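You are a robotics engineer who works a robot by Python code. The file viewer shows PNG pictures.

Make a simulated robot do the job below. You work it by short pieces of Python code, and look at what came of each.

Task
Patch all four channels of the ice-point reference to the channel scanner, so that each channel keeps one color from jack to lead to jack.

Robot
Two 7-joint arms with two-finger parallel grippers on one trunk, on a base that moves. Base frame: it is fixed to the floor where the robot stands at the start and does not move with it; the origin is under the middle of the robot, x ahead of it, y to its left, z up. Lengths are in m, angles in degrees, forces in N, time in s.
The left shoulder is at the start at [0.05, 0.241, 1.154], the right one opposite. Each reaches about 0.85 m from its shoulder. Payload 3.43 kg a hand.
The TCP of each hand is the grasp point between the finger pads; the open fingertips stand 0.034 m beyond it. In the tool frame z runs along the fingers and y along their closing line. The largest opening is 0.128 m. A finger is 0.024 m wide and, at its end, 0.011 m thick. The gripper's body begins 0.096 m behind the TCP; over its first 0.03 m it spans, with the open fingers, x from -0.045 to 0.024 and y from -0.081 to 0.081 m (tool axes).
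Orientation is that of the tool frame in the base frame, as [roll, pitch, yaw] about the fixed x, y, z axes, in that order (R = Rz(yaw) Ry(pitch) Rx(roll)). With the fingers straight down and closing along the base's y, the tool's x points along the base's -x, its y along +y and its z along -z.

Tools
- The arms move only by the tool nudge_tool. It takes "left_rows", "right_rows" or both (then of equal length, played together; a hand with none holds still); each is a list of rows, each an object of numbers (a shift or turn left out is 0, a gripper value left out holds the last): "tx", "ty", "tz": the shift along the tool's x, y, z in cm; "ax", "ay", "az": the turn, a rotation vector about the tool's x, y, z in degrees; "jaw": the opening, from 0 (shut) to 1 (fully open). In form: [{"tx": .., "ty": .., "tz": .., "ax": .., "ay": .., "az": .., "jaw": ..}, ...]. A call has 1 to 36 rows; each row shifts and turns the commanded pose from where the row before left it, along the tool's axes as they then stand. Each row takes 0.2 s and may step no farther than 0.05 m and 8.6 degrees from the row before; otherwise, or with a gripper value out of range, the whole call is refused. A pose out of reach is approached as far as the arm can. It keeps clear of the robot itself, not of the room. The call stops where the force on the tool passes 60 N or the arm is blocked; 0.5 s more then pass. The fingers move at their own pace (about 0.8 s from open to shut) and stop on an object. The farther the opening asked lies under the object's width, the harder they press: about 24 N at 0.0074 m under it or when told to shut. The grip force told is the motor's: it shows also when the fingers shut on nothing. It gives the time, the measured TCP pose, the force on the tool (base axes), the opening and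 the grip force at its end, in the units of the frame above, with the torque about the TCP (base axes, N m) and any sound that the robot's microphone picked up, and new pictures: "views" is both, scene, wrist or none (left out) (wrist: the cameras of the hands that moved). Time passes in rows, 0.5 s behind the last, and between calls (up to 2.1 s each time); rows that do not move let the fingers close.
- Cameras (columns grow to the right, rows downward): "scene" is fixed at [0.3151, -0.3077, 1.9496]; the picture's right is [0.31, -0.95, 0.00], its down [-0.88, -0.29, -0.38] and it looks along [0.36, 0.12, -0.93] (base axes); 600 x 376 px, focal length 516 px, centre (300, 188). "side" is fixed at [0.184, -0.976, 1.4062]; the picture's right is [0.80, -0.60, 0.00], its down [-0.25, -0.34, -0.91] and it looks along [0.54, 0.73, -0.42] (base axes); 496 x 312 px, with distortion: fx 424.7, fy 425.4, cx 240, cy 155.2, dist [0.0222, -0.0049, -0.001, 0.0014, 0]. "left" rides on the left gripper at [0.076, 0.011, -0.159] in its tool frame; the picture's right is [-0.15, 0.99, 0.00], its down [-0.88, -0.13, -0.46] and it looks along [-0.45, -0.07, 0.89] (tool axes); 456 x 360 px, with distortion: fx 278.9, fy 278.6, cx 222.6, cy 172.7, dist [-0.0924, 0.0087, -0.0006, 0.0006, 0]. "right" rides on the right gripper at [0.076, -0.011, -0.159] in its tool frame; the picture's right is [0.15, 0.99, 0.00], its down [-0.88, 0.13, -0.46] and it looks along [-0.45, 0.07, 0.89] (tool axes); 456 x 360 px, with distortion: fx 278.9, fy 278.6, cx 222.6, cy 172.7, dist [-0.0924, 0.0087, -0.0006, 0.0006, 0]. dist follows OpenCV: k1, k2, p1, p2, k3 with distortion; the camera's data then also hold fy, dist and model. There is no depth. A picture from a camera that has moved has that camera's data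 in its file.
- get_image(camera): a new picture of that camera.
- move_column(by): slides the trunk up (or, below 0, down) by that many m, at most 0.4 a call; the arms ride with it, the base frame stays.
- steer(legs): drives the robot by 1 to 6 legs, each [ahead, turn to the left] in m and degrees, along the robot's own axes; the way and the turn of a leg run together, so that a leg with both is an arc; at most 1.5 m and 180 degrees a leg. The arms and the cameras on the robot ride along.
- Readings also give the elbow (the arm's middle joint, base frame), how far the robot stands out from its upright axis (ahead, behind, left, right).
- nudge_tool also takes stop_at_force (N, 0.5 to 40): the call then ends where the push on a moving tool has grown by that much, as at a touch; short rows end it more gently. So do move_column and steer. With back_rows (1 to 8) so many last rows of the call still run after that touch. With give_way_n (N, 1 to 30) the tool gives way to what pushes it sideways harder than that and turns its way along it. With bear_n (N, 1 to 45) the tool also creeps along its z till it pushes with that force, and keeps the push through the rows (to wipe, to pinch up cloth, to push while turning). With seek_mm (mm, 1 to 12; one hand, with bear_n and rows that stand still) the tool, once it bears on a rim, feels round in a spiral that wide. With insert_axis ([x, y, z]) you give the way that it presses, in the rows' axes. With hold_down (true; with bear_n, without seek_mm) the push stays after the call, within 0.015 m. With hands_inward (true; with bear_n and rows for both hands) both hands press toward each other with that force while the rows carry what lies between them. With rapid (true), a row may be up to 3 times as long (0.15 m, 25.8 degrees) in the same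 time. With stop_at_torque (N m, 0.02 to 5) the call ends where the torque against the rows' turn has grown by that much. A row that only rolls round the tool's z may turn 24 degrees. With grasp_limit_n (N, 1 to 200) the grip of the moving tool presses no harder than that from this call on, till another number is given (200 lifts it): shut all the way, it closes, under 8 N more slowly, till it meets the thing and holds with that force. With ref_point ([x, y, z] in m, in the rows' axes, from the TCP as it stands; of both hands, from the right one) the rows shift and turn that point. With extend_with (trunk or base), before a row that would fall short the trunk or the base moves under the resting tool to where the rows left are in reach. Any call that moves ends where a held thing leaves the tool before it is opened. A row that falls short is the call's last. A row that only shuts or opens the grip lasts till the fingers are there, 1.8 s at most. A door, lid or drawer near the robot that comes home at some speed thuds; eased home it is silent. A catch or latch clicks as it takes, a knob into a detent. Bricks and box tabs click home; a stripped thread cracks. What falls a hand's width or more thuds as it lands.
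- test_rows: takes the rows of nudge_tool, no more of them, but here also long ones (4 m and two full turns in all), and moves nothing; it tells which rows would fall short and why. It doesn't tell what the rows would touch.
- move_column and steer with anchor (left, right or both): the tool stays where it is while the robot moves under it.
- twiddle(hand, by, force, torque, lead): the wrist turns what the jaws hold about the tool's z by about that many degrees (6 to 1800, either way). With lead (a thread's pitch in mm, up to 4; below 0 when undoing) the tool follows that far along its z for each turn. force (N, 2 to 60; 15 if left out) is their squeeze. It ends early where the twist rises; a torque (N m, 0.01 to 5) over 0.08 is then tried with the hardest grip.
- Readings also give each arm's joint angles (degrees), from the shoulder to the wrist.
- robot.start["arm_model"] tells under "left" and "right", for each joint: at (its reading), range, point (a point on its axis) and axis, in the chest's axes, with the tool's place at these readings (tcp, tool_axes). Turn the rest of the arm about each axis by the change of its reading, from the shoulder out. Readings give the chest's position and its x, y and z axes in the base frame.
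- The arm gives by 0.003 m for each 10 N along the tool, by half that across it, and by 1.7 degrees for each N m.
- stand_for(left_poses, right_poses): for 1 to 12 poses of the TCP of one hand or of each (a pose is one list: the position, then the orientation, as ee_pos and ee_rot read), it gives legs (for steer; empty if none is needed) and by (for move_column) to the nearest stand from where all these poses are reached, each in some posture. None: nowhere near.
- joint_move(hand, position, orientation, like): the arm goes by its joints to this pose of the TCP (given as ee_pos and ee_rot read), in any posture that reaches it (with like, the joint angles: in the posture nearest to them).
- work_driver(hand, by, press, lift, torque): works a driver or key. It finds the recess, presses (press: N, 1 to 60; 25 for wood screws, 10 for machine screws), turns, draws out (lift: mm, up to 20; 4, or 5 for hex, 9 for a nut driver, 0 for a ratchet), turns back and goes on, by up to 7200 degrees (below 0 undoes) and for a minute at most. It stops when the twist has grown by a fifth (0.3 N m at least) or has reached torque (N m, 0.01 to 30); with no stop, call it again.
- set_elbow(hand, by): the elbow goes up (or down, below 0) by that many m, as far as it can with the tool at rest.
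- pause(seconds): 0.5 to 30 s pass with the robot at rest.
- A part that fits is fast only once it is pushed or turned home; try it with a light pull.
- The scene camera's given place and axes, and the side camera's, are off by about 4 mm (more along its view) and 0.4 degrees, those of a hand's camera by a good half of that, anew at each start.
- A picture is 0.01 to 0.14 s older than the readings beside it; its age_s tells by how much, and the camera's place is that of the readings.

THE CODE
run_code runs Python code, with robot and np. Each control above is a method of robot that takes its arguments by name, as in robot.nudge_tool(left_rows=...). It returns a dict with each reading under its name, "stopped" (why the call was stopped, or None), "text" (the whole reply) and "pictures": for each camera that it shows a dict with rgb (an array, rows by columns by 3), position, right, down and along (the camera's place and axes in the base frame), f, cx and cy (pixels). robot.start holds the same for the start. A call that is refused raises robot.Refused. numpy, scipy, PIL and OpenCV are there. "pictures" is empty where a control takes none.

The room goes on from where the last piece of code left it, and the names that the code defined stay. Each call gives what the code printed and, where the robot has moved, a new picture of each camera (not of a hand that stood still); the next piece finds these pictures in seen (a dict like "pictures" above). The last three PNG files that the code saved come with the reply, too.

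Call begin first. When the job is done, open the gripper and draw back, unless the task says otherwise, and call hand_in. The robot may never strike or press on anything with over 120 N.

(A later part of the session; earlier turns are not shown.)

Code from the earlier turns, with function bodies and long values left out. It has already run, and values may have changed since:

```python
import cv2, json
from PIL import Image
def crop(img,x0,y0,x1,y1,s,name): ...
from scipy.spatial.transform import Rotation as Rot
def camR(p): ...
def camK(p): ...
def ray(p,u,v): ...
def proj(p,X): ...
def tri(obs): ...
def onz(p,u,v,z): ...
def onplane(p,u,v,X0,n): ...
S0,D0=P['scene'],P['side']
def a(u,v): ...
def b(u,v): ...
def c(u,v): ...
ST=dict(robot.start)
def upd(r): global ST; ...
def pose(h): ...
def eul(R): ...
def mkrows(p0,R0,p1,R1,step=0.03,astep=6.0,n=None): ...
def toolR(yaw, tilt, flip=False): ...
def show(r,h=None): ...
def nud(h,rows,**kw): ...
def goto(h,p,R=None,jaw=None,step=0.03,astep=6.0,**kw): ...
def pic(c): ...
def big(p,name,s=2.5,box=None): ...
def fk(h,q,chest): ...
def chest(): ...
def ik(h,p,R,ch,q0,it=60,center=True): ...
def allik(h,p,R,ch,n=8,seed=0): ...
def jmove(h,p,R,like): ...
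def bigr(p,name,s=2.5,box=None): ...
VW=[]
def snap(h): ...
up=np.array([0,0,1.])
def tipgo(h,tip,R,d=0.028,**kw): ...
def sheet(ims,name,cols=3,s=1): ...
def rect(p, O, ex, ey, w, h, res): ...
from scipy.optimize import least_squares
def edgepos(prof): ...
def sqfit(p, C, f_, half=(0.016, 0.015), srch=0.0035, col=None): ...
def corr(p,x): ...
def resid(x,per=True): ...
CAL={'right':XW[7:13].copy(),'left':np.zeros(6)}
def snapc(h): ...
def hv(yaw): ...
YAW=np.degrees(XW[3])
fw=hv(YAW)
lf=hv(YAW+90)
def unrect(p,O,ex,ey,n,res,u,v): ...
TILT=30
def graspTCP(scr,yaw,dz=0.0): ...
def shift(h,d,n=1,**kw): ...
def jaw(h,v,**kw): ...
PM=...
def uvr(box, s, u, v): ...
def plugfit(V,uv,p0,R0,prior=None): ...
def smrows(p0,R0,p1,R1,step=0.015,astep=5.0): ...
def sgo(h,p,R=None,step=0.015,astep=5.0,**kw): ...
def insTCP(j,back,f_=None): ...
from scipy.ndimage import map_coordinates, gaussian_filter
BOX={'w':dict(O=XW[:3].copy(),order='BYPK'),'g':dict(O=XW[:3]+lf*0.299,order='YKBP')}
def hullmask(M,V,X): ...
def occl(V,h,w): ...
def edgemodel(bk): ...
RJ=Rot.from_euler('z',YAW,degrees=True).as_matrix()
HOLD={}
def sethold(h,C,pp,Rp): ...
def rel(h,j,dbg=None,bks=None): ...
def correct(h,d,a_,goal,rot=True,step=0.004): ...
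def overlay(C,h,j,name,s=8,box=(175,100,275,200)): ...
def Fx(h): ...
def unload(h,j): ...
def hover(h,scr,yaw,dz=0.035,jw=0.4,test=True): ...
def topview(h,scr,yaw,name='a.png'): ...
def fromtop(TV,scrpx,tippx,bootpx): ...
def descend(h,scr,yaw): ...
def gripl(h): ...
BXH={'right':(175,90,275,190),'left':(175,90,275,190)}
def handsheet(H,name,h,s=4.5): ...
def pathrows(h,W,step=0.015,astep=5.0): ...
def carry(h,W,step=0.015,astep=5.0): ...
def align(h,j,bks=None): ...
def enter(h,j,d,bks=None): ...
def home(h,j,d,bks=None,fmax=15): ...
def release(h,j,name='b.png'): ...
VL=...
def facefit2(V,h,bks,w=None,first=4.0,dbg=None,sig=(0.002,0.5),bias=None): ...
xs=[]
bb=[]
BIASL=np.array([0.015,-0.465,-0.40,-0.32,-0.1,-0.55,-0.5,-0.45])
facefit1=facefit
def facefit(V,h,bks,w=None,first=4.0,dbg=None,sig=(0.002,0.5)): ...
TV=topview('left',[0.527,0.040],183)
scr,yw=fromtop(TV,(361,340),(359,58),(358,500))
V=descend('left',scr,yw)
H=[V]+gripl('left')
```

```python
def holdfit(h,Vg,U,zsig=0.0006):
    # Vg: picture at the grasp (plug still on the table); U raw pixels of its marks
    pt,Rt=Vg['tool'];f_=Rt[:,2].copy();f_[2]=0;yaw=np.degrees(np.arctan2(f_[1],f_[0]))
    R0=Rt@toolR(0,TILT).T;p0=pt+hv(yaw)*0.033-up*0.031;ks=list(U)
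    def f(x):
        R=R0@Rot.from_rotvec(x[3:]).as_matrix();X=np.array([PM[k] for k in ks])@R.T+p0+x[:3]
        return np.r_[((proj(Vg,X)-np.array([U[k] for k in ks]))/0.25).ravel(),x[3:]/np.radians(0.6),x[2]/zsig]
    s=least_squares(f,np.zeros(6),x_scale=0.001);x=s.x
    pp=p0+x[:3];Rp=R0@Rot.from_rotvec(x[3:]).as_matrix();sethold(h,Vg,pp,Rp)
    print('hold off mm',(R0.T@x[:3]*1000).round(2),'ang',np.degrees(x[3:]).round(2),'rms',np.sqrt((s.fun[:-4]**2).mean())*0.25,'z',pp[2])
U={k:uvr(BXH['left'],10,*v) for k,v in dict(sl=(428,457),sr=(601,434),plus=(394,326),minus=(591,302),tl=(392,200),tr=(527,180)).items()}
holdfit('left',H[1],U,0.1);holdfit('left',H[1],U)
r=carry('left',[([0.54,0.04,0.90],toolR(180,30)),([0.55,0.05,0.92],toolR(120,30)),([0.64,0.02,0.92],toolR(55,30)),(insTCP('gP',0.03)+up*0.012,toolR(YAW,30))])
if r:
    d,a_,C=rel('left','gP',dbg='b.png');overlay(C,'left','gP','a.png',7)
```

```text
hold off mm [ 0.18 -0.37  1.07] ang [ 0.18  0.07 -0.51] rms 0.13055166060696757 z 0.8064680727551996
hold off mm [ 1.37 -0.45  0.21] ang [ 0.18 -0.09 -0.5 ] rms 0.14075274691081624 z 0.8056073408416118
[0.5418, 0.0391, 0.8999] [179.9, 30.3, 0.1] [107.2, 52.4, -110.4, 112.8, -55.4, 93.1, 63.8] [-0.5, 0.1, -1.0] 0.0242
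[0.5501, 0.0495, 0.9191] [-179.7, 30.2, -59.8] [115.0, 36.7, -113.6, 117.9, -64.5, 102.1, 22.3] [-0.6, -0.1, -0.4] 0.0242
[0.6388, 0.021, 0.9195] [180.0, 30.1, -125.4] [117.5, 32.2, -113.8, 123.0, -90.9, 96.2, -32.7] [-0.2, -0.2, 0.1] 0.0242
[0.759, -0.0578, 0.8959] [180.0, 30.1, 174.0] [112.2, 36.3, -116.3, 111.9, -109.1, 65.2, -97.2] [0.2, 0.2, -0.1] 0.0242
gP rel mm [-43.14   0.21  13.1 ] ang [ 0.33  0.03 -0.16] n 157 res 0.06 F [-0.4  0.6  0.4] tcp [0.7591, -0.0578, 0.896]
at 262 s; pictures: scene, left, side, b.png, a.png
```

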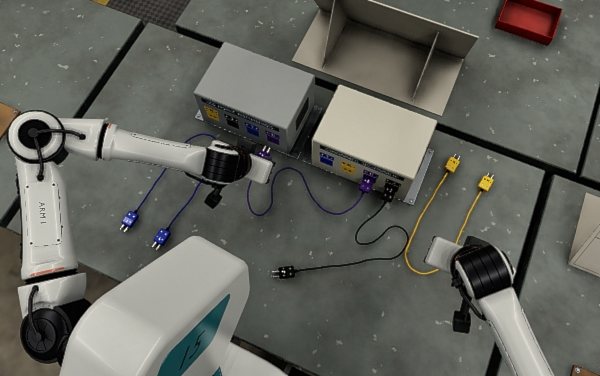

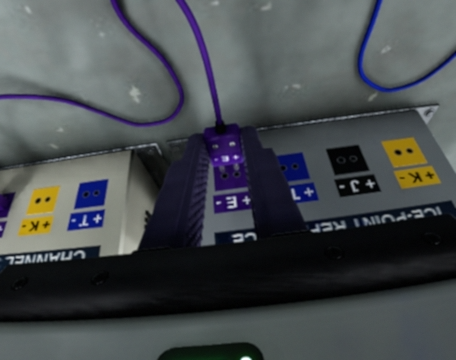

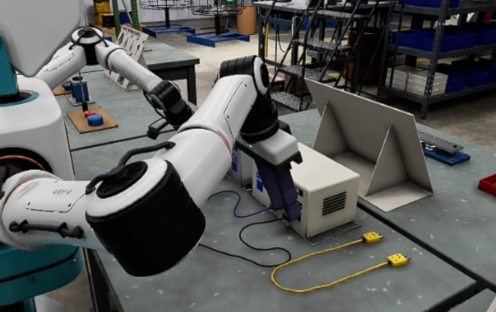

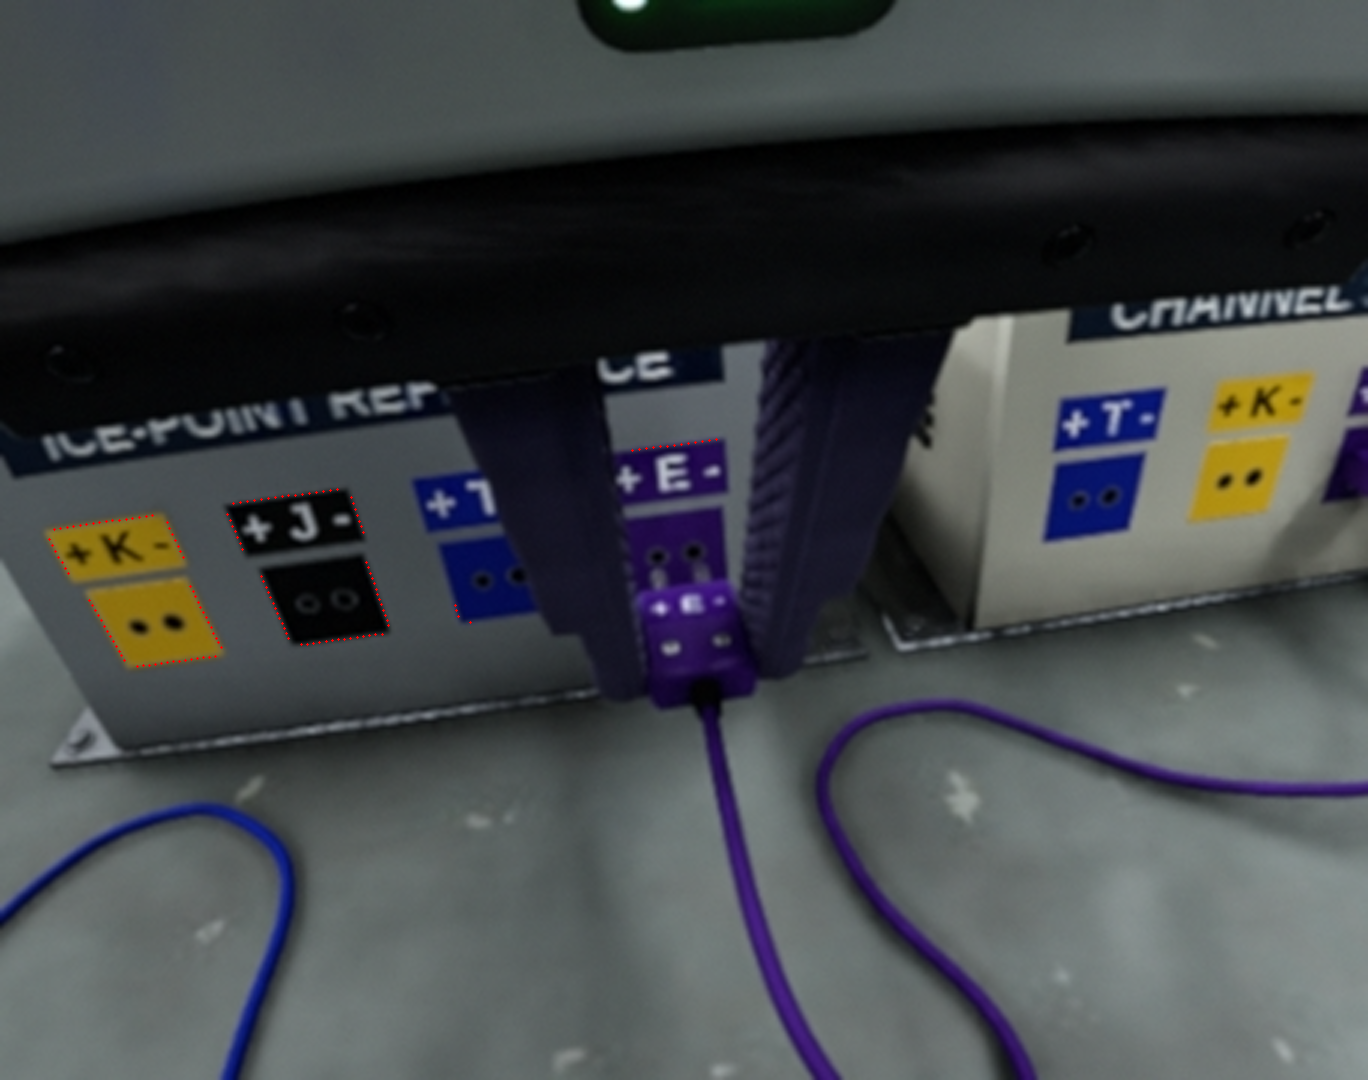

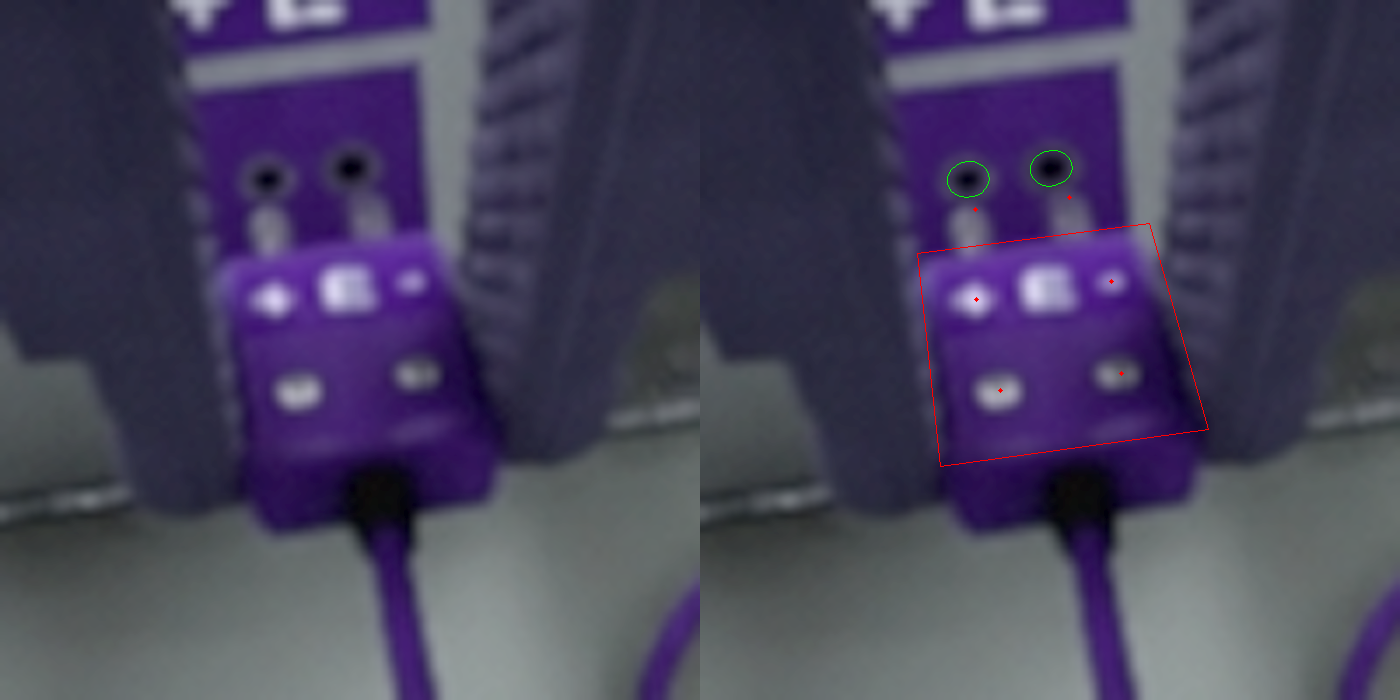

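```python
HOLD['left']=(HOLD['left'][0]+HOLD['left'][1]@np.array([0,0.0002,0]),HOLD['left'][1])
d,a_,C=align('left','gP');overlay(C,'left','gP','a.png',7)
d,a_,C=enter('left','gP',d);overlay(C,'left','gP','b.png',7)
```

```text
gP rel mm [-43.16   0.39  13.08] ang [ 0.33  0.02 -0.16] n 157 res 0.06 F [0.4 0.  1. ] tcp [0.759, -0.0578, 0.8959]
gP rel mm [-23.36   0.19   0.92] ang [-0.11 -0.31 -0.16] n 171 res 0.06 F [ 1.1 -0.8 -0.3] tcp [0.779, -0.0605, 0.884]
gP rel mm [-19.61  -0.33  -0.31] ang [-0.08 -0.28 -0.09] n 163 res 0.05 F [0.5 0.5 0.2] tcp [0.782, -0.0606, 0.8835]
STOPPED stopped in row 8 (left hand): the force on the tool changed by as much as was asked; the commanded pose now lies on the row's line, as far along as the tool got
gP rel mm [-15.7   -0.46   0.01] ang [-0.07 -0.38 -0.14] n 154 res 0.06 F [-0.2 -0.5  1.2] tcp [0.7866, -0.0602, 0.8838]
at 269 s; pictures: scene, left, side, a.png, b.png
```

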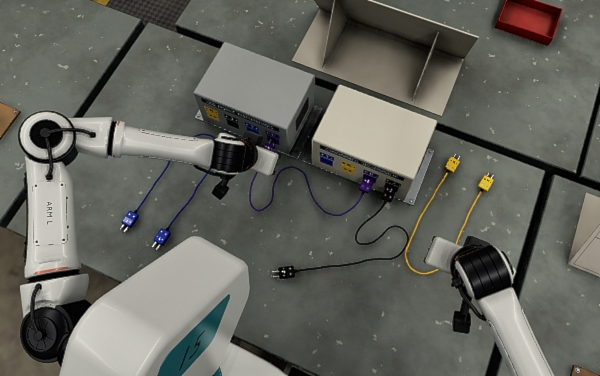

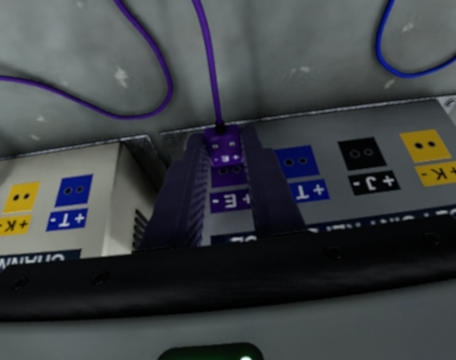

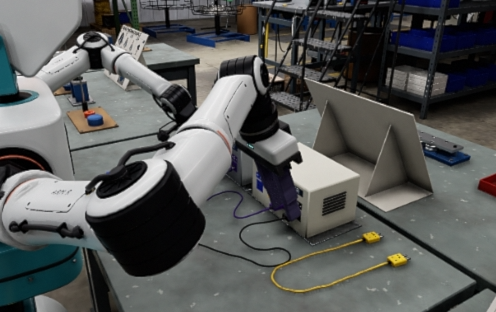

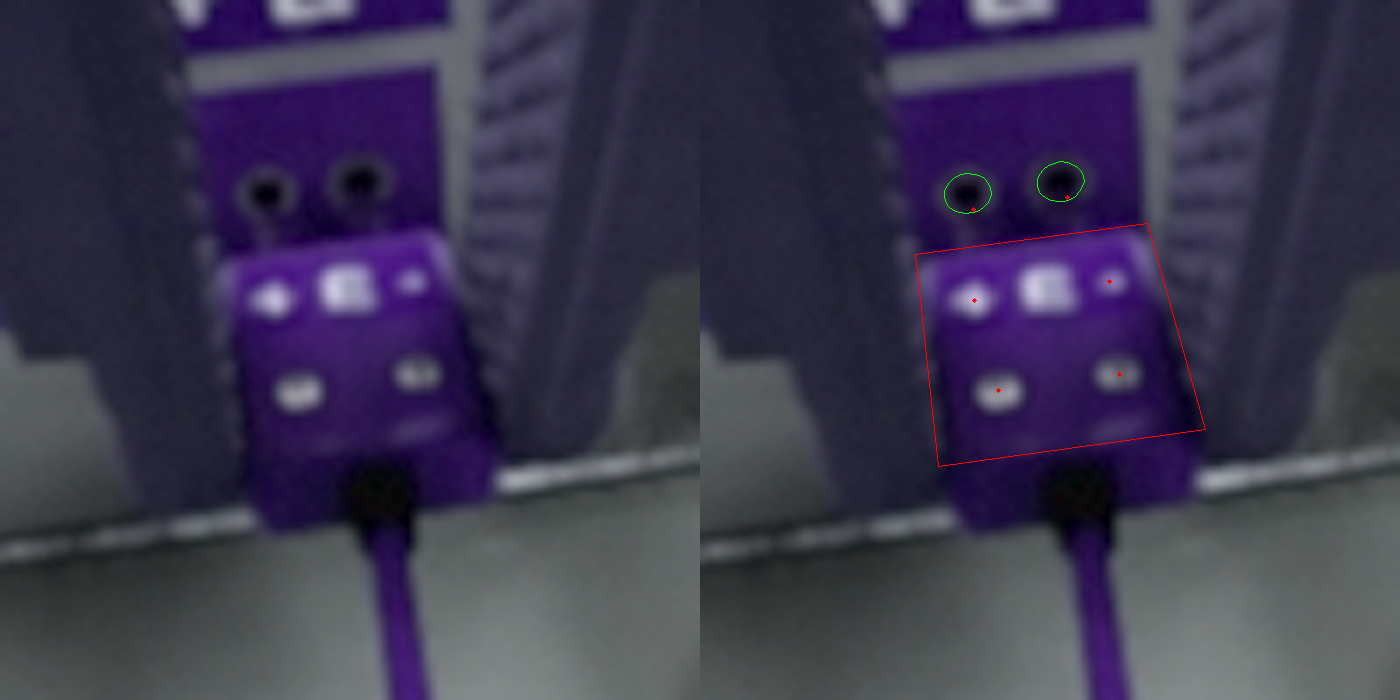

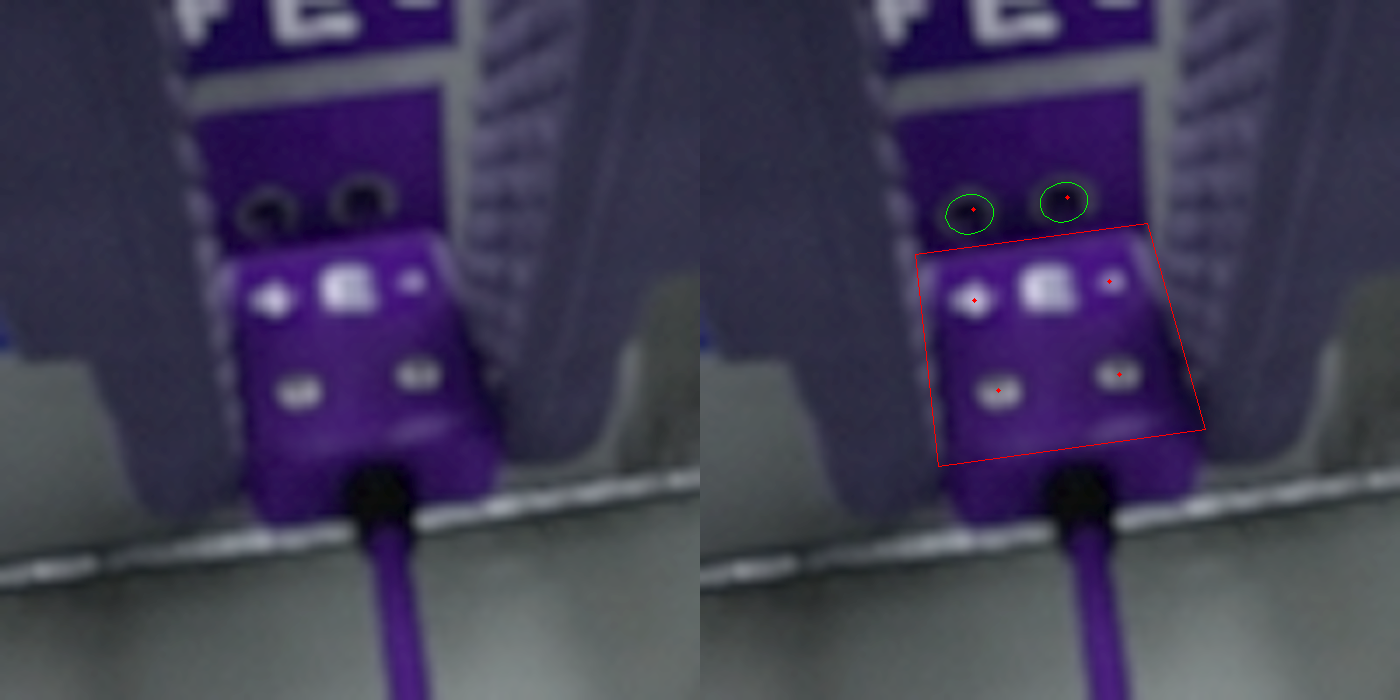

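```python
shift('left',-fw*0.0015+lf*0.0006+up*0.0002,3)
d,a_,C=rel('left','gP')
d,a_,C=enter('left','gP',d);overlay(C,'left','gP','b.png',7)
```

```text
gP rel mm [-16.41   0.54  -0.52] ang [-0.08 -0.24 -0.11] n 161 res 0.08 F [ 0.4 -1.4 -0.6] tcp [0.7857, -0.0596, 0.8836]
gP rel mm [-11.88   0.01   0.86] ang [-0.02 -0.2  -0.09] n 162 res 0.07 F [-3.6  0.8  2.2] tcp [0.7895, -0.0624, 0.8854]
at 273 s; pictures: scene, left, side, b.png
```

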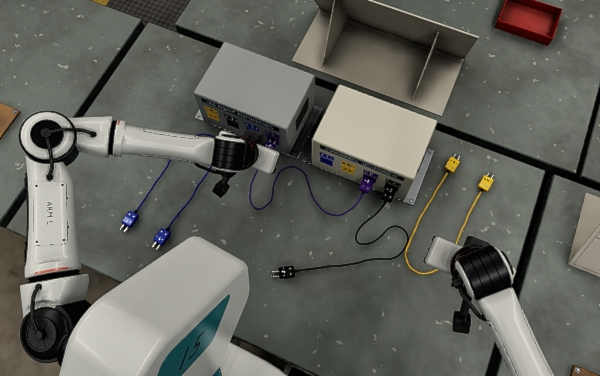

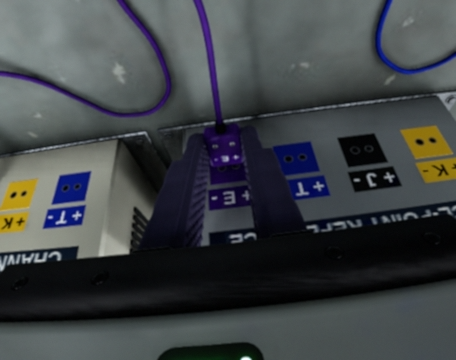

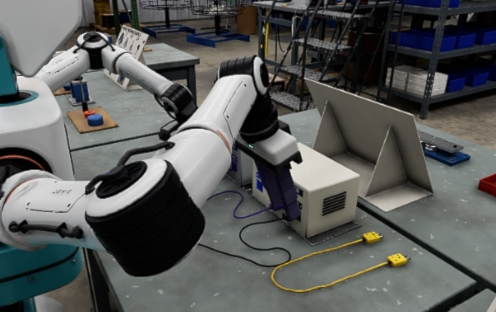

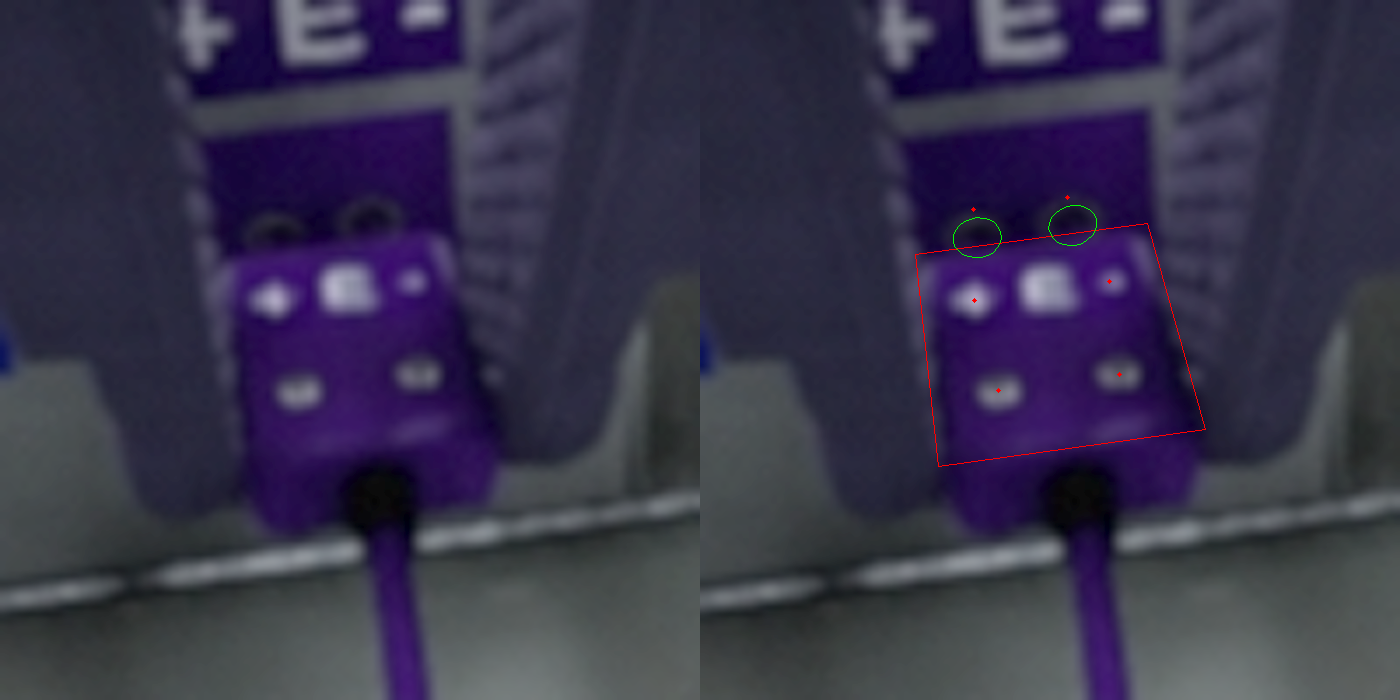

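```python
def slideray(h,C,dz):
    pc,Rc=HOLD[h];u=pc/np.linalg.norm(pc);uz=(camR(C)@u)[2];HOLD[h]=(pc+u*dz/uz,Rc)
slideray('left',C,-0.0008)
shift('left',up*0.0007,2)
d,a_,C=home('left','gP',d);overlay(C,'left','gP','a.png',7)
```

```text
gP rel mm [-8.97 -0.05  0.31] ang [-0.12  0.13 -0.3 ] n 161 res 0.06 F [-3.7 -0.2 -0.1] tcp [0.7931, -0.0615, 0.8837]
gP rel mm [-7.05 -0.07  0.33] ang [-0.    0.26 -0.26] n 159 res 0.07 F [-5.4 -0.8  0. ] tcp [0.7945, -0.0607, 0.8854]
gP rel mm [-6.3  -0.17  0.42] ang [ 0.08  0.43 -0.19] n 160 res 0.06 F [-7.9  0.7  0.6] tcp [0.7933, -0.0624, 0.885]
gP rel mm [-5.75 -0.04  0.35] ang [-0.01  0.57 -0.33] n 158 res 0.06 F [-9.7 -0.4  1.5] tcp [0.7937, -0.0622, 0.8851]
gP rel mm [-5.   -0.12  0.46] ang [ 0.03  0.75 -0.22] n 158 res 0.06 F [-11.3   0.9   1.2] tcp [0.7968, -0.0613, 0.8854]
gP rel mm [-1.16 -0.01  0.36] ang [-0.07  0.62 -0.42] n 156 res 0.06 F [-8.9 -0.9  0.4] tcp [0.8001, -0.0616, 0.8859]
gP rel mm [-1.02  0.06  0.36] ang [ 0.06  0.75 -0.36] n 156 res 0.07 F [-12.2   0.4   1.9] tcp [0.8003, -0.0616, 0.886]
gP rel mm [-1.07  0.1   0.43] ang [ 0.02  0.93 -0.46] n 158 res 0.06 F [-16.1   0.8   2.8] tcp [0.8004, -0.0616, 0.8861]
at 284 s; pictures: scene, left, side, a.png
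```

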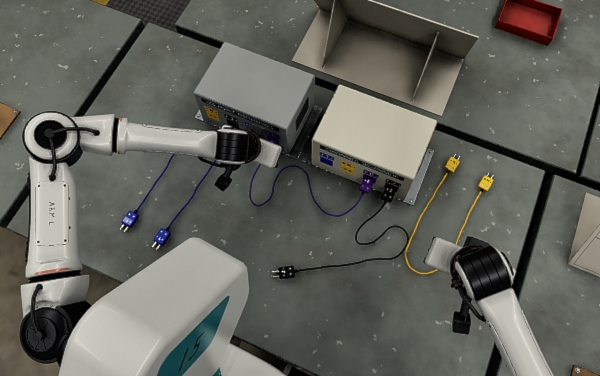

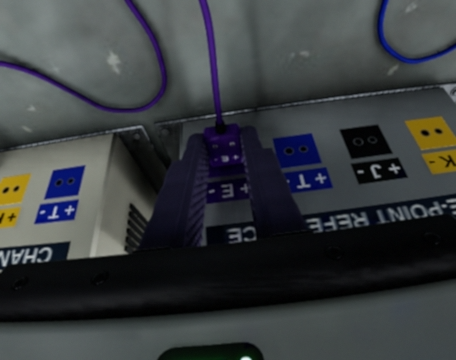

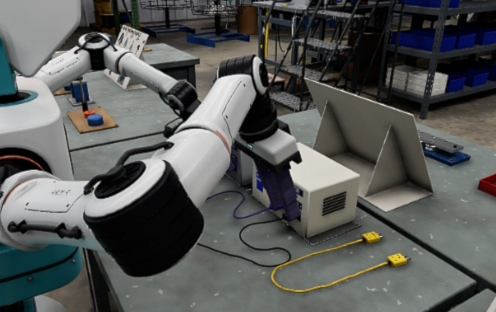

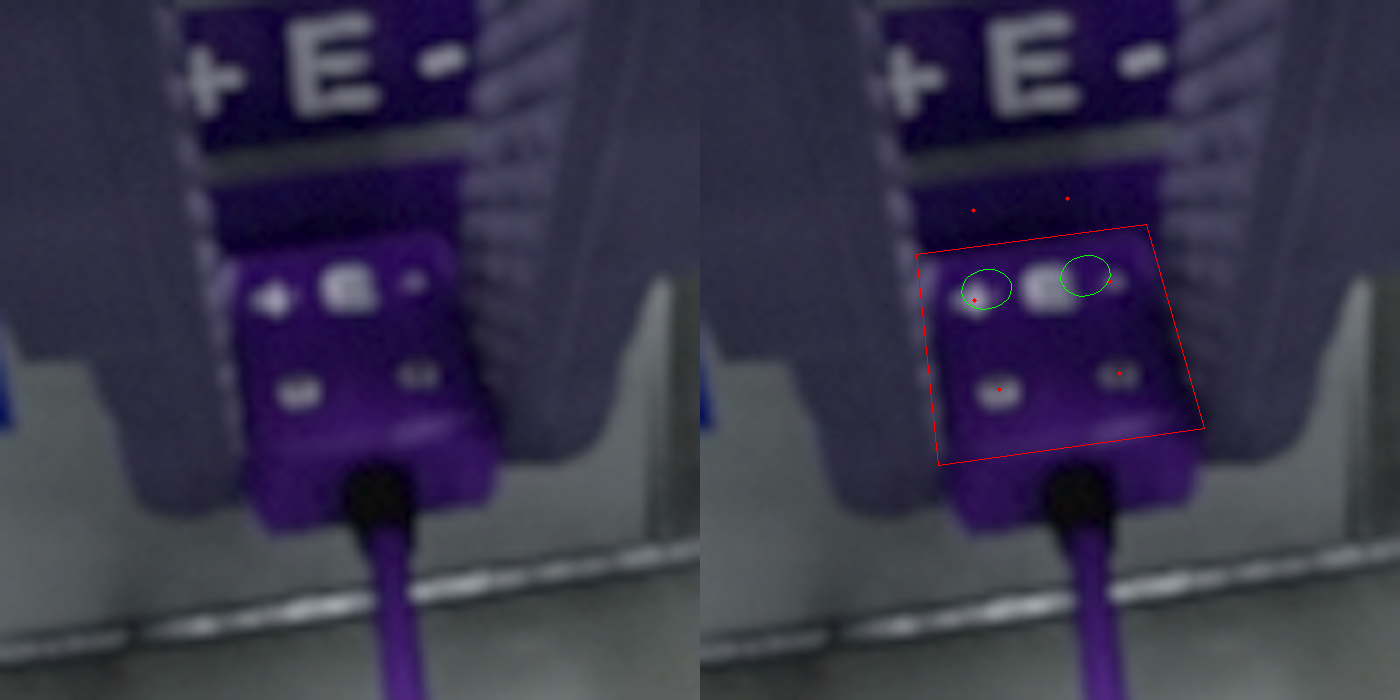

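```python
slideray('left',C,-0.0003)
HOLD_L=HOLD['left']
V=release('left','gP')
A_=onz(S0,157,247,0.808);B_=onz(S0,166,229,0.808);print(A_,B_,np.degrees(np.arctan2(*(A_-B_)[[1,0]])))
A_=onz(S0,123,229,0.808);B_=onz(S0,135,211,0.808);print(A_,B_,np.degrees(np.arctan2(*(A_-B_)[[1,0]])))
r=goto('left',[0.72,-0.02,0.97],toolR(YAW,25))
r=goto('left',[0.62,0.10,0.96],toolR(90,15));print(r['left_joint angles'])
r=goto('left',[0.58,0.14,0.95],toolR(165,25),jaw=0.5);print(r['left_joint angles'])
```

```text
gP rel mm [-0.55  0.11  0.04] ang [ 0.05  0.77 -0.38] n 154 res 0.07 F [-12.8  -0.1   1.5] tcp [0.8003, -0.0616, 0.886]
gP rel mm [-0.57  0.1  -0.01] ang [ 0.07  0.53 -0.29] n 157 res 0.07 F [-11.5   0.9   2.4] tcp [0.8002, -0.0617, 0.8858]
gP rel mm [-0.53  0.08 -0.04] ang [ 0.04  0.37 -0.26] n 156 res 0.07 F [-6.9 -0.7 -0.2] tcp [0.8001, -0.0616, 0.8857]
gP rel mm [-0.63  0.07 -0.  ] ang [-0.03  0.13 -0.3 ] n 155 res 0.07 F [ 0.1  0.4 -2.5] tcp [0.8, -0.0616, 0.8855]
gP rel mm [-0.56  0.12 -0.09] ang [-0.11 -0.01 -0.34] n 155 res 0.07 F [ 1.4 -1.9  0. ] tcp [0.7999, -0.0614, 0.8854]
None [0.7793, -0.0579, 0.9353] [0.3, 0.0, 0.2]
[0.5216 0.1027 0.808 ] [0.5676 0.1005 0.808 ] 177.26632413926322
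[0.5368 0.1951 0.808 ] [0.5858 0.1875 0.808 ] 171.15818733149266
[129.3, 52.1, -118.2, 118.6, -73.5, 97.0, -23.2]
[130.8, 58.3, -129.2, 108.8, -57.3, 101.8, 34.9]
at 301 s; pictures: scene, left, side, b.png
```

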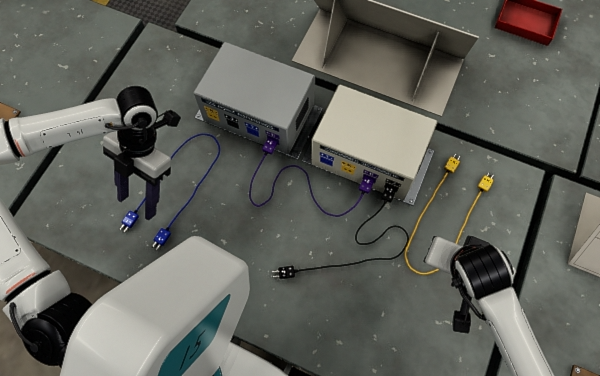

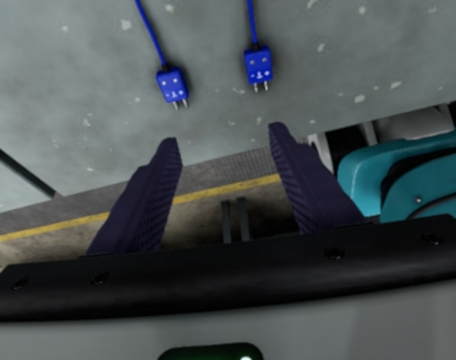

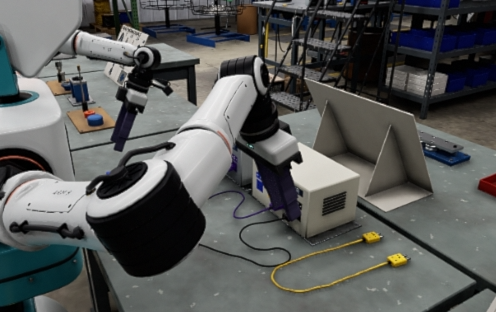

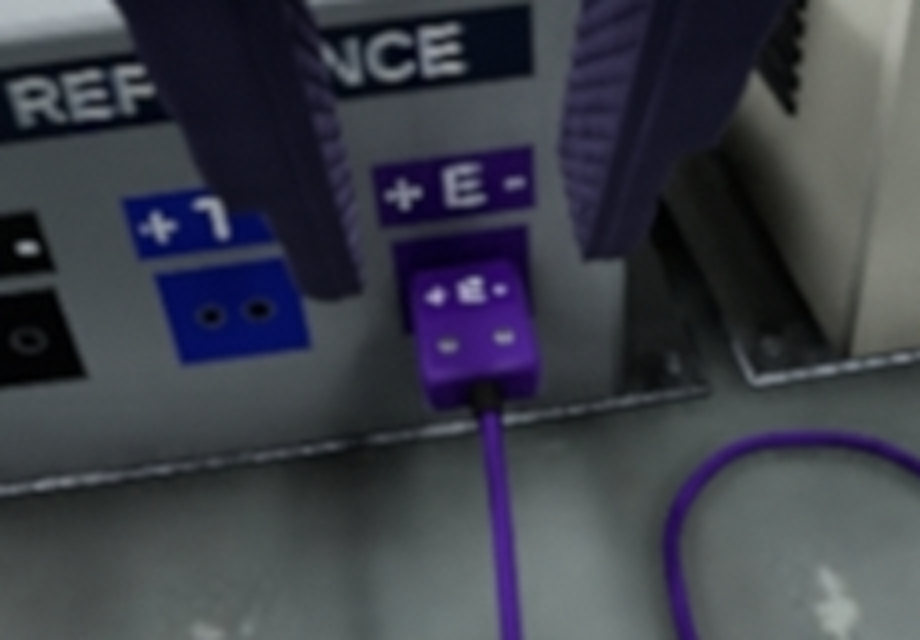

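```python
r=goto('left',[0.62,0.12,1.04],toolR(175,10))
R=toolR(177,15);p=np.array([0.61,0.11,1.03])
q,e,m,el=ik('left',p,R,chest(),[100,53,-98,104,102,-96,-133]);print(q,e,m,el)
q0=np.array(ST['left_joint angles'])
for t in np.linspace(0,1,7): print(fk('left',q0+(q-q0)*t,chest())[0])
try:
    r=jmove('left',p,R,q);show(r,'left')
except robot.Refused as ex: print('REF',ex)
if ST['left_joint angles'][5]<0:
    r=goto('left',[0.58,0.10,0.93],toolR(177,25))
    r=hover('left',[0.552,0.103],175)
    if r: show(r,'left');TV=topview('left',[0.552,0.103],175)
```

```text
[ 121.1794   58.866  -100.5358  103.2365  121.5948 -111.569  -126.9948] 2.1367850353004066e-16 3.430975863612403 [0.4782 0.3267 1.1883]
[0.6197 0.1194 1.04  ]
[ 0.6339 -0.0584  1.1097]
[ 0.7083 -0.1212  1.2494]
[ 0.8267 -0.0617  1.2971]
[0.8793 0.0265 1.1959]
[0.7872 0.0746 1.0583]
[0.61 0.11 1.03]
time 307.9; stopped None; 
left pos [0.6116, 0.1089, 1.0298] rot [179.9, 15.1, -3.0] F [0.0, -0.4, 0.6] M [-0.02, 0.03, 0.01] w 0.0643 0.1 
   q [122.0, 58.8, -101.7, 103.1, 122.1, -111.2, -127.2] elb [0.4787, 0.3258, 1.1897]
time 310.3; stopped None; 
left pos [0.5612, 0.1003, 0.8699] rot [180.0, 29.7, -5.2] F [0.7, -0.5, 0.9] M [-0.01, 0.01, 0.01] w 0.0514 0.1 
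   q [103.6, 58.9, -111.6, 109.4, 116.4, -97.4, -129.7] elb [0.4977, 0.3277, 1.1309]
   EXTRA: ["left joints allow a turn about the tool's z of: [40.0, -310.0]"]
at 311 s; pictures: scene, left, side, a.png
```

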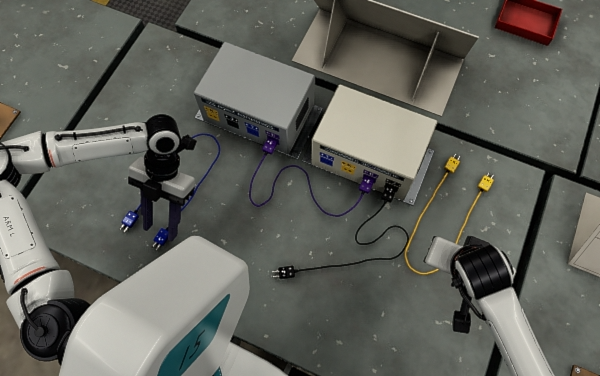

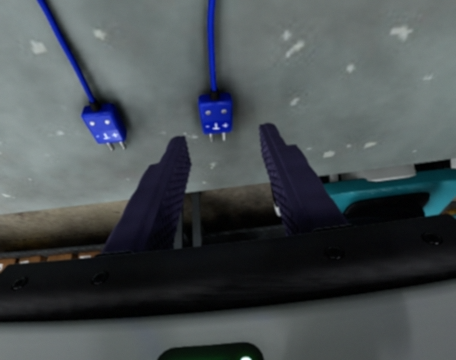

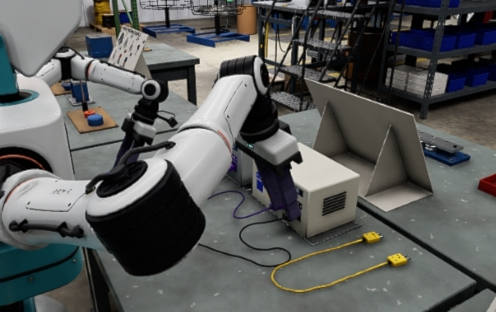

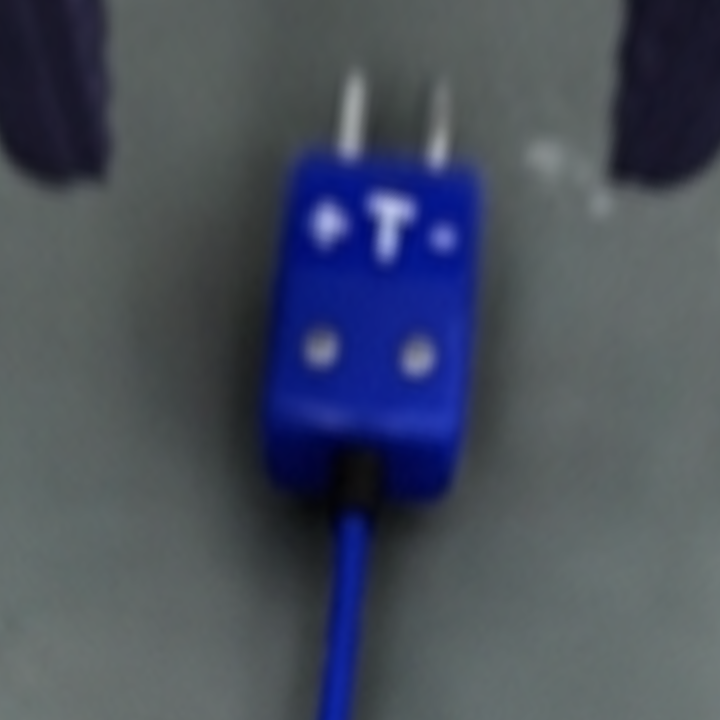

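```python
scr,yw=fromtop(TV,(369,352),(399,72),(354,512));print(scr,yw)
V=descend('left',scr,yw)
H=[V]+gripl('left');handsheet(H,'a.png','left')
overlay(H[2],'left','gB','b.png',7)
```

```text
[0.5512 0.1043 0.8105] 169.1605076885021
STOPPED stopped in row 8 (left hand): the force on the tool changed by as much as was asked; the commanded pose now lies on the row's line, as far along as the tool got
touch True [0.5597, 0.1009, 0.8348] [-179.9, 30.3, -10.9] aim [0.56   0.1026 0.8361]
w 0.0238 23.8 [-1.0, -0.5, 0.7]
w 0.0238 23.6 [-0.2, 0.3, -0.5]
at 322 s; pictures: scene, left, side, a.png, b.png
```

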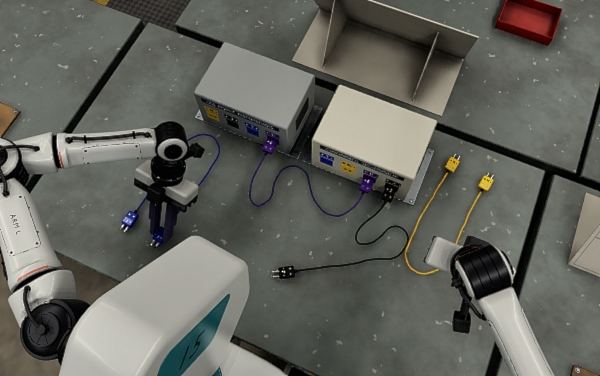

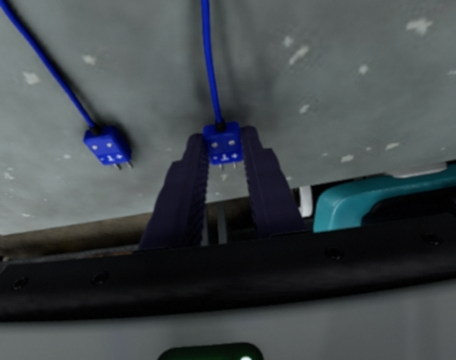

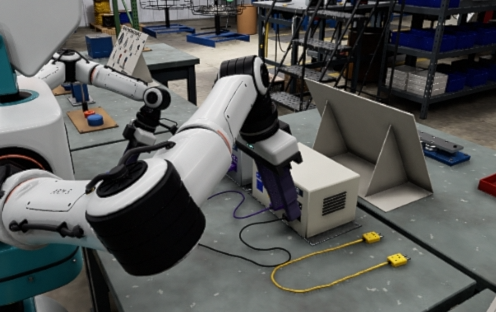

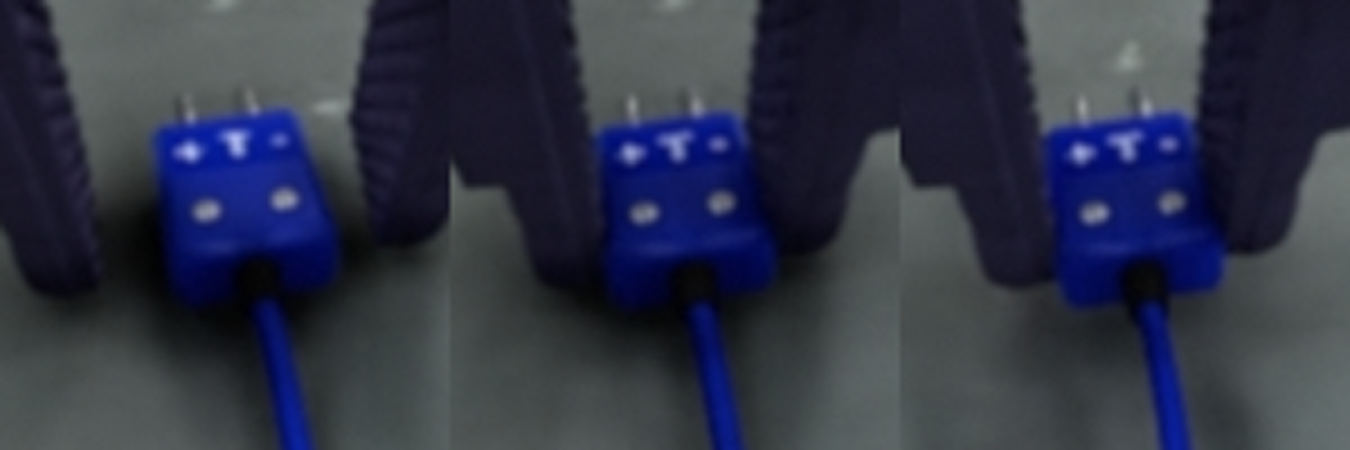

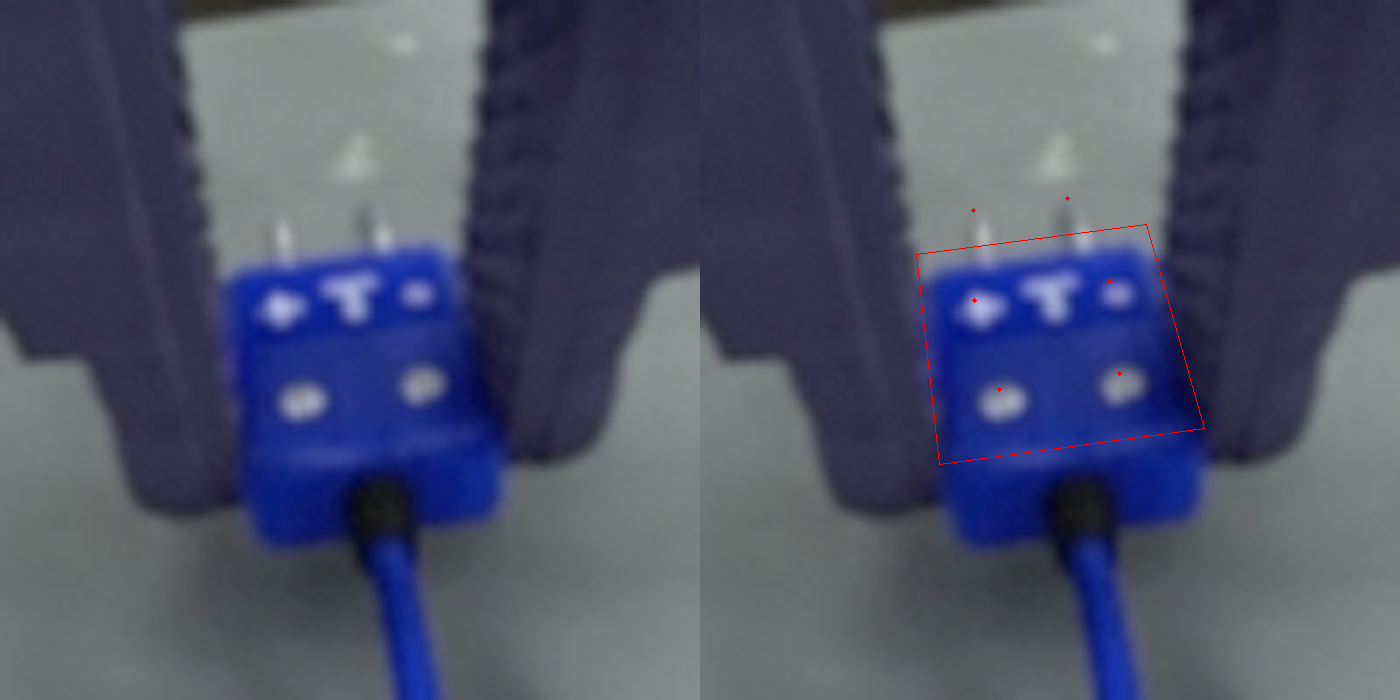

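```python
HOLD_R=HOLD['right']
def holdupd(h,V,U7,zsig=0.0003):
    base=HOLD_L if h=='left' else HOLD_R
    U={k:uvr((175,100,275,200),7,*v) for k,v in U7.items()};ks=list(U)
    p0=V['position']+camR(V)@base[0];R0=camR(V)@base[1]
    def f(x):
        R=R0@Rot.from_rotvec(x[3:]).as_matrix();X=np.array([PM[k] for k in ks])@R.T+p0+R0@x[:3]
        return np.r_[((proj(V,X)-np.array([U[k] for k in ks]))/0.25).ravel(),x[3:]/np.radians(0.8),x[2]/zsig]
    s=least_squares(f,np.zeros(6),x_scale=0.001);x=s.x
    sethold(h,V,p0+R0@x[:3],R0@Rot.from_rotvec(x[3:]).as_matrix())
    print('hold off mm',(x[:3]*1000).round(2),'ang',np.degrees(x[3:]).round(2),'rms',np.sqrt((s.fun[:-4]**2).mean())*0.25)
holdupd('left',H[2],dict(sl=(302,402),sr=(422,385),plus=(280,309),minus=(418,294),tl=(281,218),tr=(374,207)))
r=carry('left',[([0.565,0.09,0.90],toolR(172,30)),([0.57,-0.01,0.93],toolR(225,30)),([0.63,-0.13,0.93],toolR(285,30)),(insTCP('wB',0.03)+up*0.012,toolR(YAW,30))])
if r:
    d,a_,C=rel('left','wB',dbg='b.png');overlay(C,'left','wB','a.png',7)
```

```text
hold off mm [-2.06 -0.48  0.  ] ang [ 0.27 -0.02 -0.75] rms 0.16982982122272924
[0.5655, 0.09, 0.902] [-179.9, 30.0, -7.8] [104.5, 56.6, -107.2, 108.6, 118.9, -102.1, -128.9] [0.8, 0.4, -0.3] 0.0238
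[0.569, -0.0095, 0.9287] [180.0, 29.9, 45.0] [109.8, 59.5, -107.6, 115.1, 128.1, -77.9, -78.1] [0.5, 0.0, 0.5] 0.0238
[0.6303, -0.1312, 0.9324] [-179.9, 30.1, 105.1] [119.2, 44.0, -116.6, 122.9, 101.8, -44.6, 6.1] [0.2, 0.7, 0.2] 0.0238
[0.7429, -0.1925, 0.8965] [-180.0, 30.2, 174.0] [116.6, 8.8, -120.6, 98.4, 81.0, -60.4, 94.2] [0.0, 0.2, -0.3] 0.0238
wB rel mm [-46.31   0.38  10.78] ang [ 0.43 -0.24 -1.21] n 61 res 0.07 F [ 0.9  0.7 -0.6] tcp [0.7427, -0.1923, 0.8962]
at 335 s; pictures: scene, left, side, b.png, a.png
```

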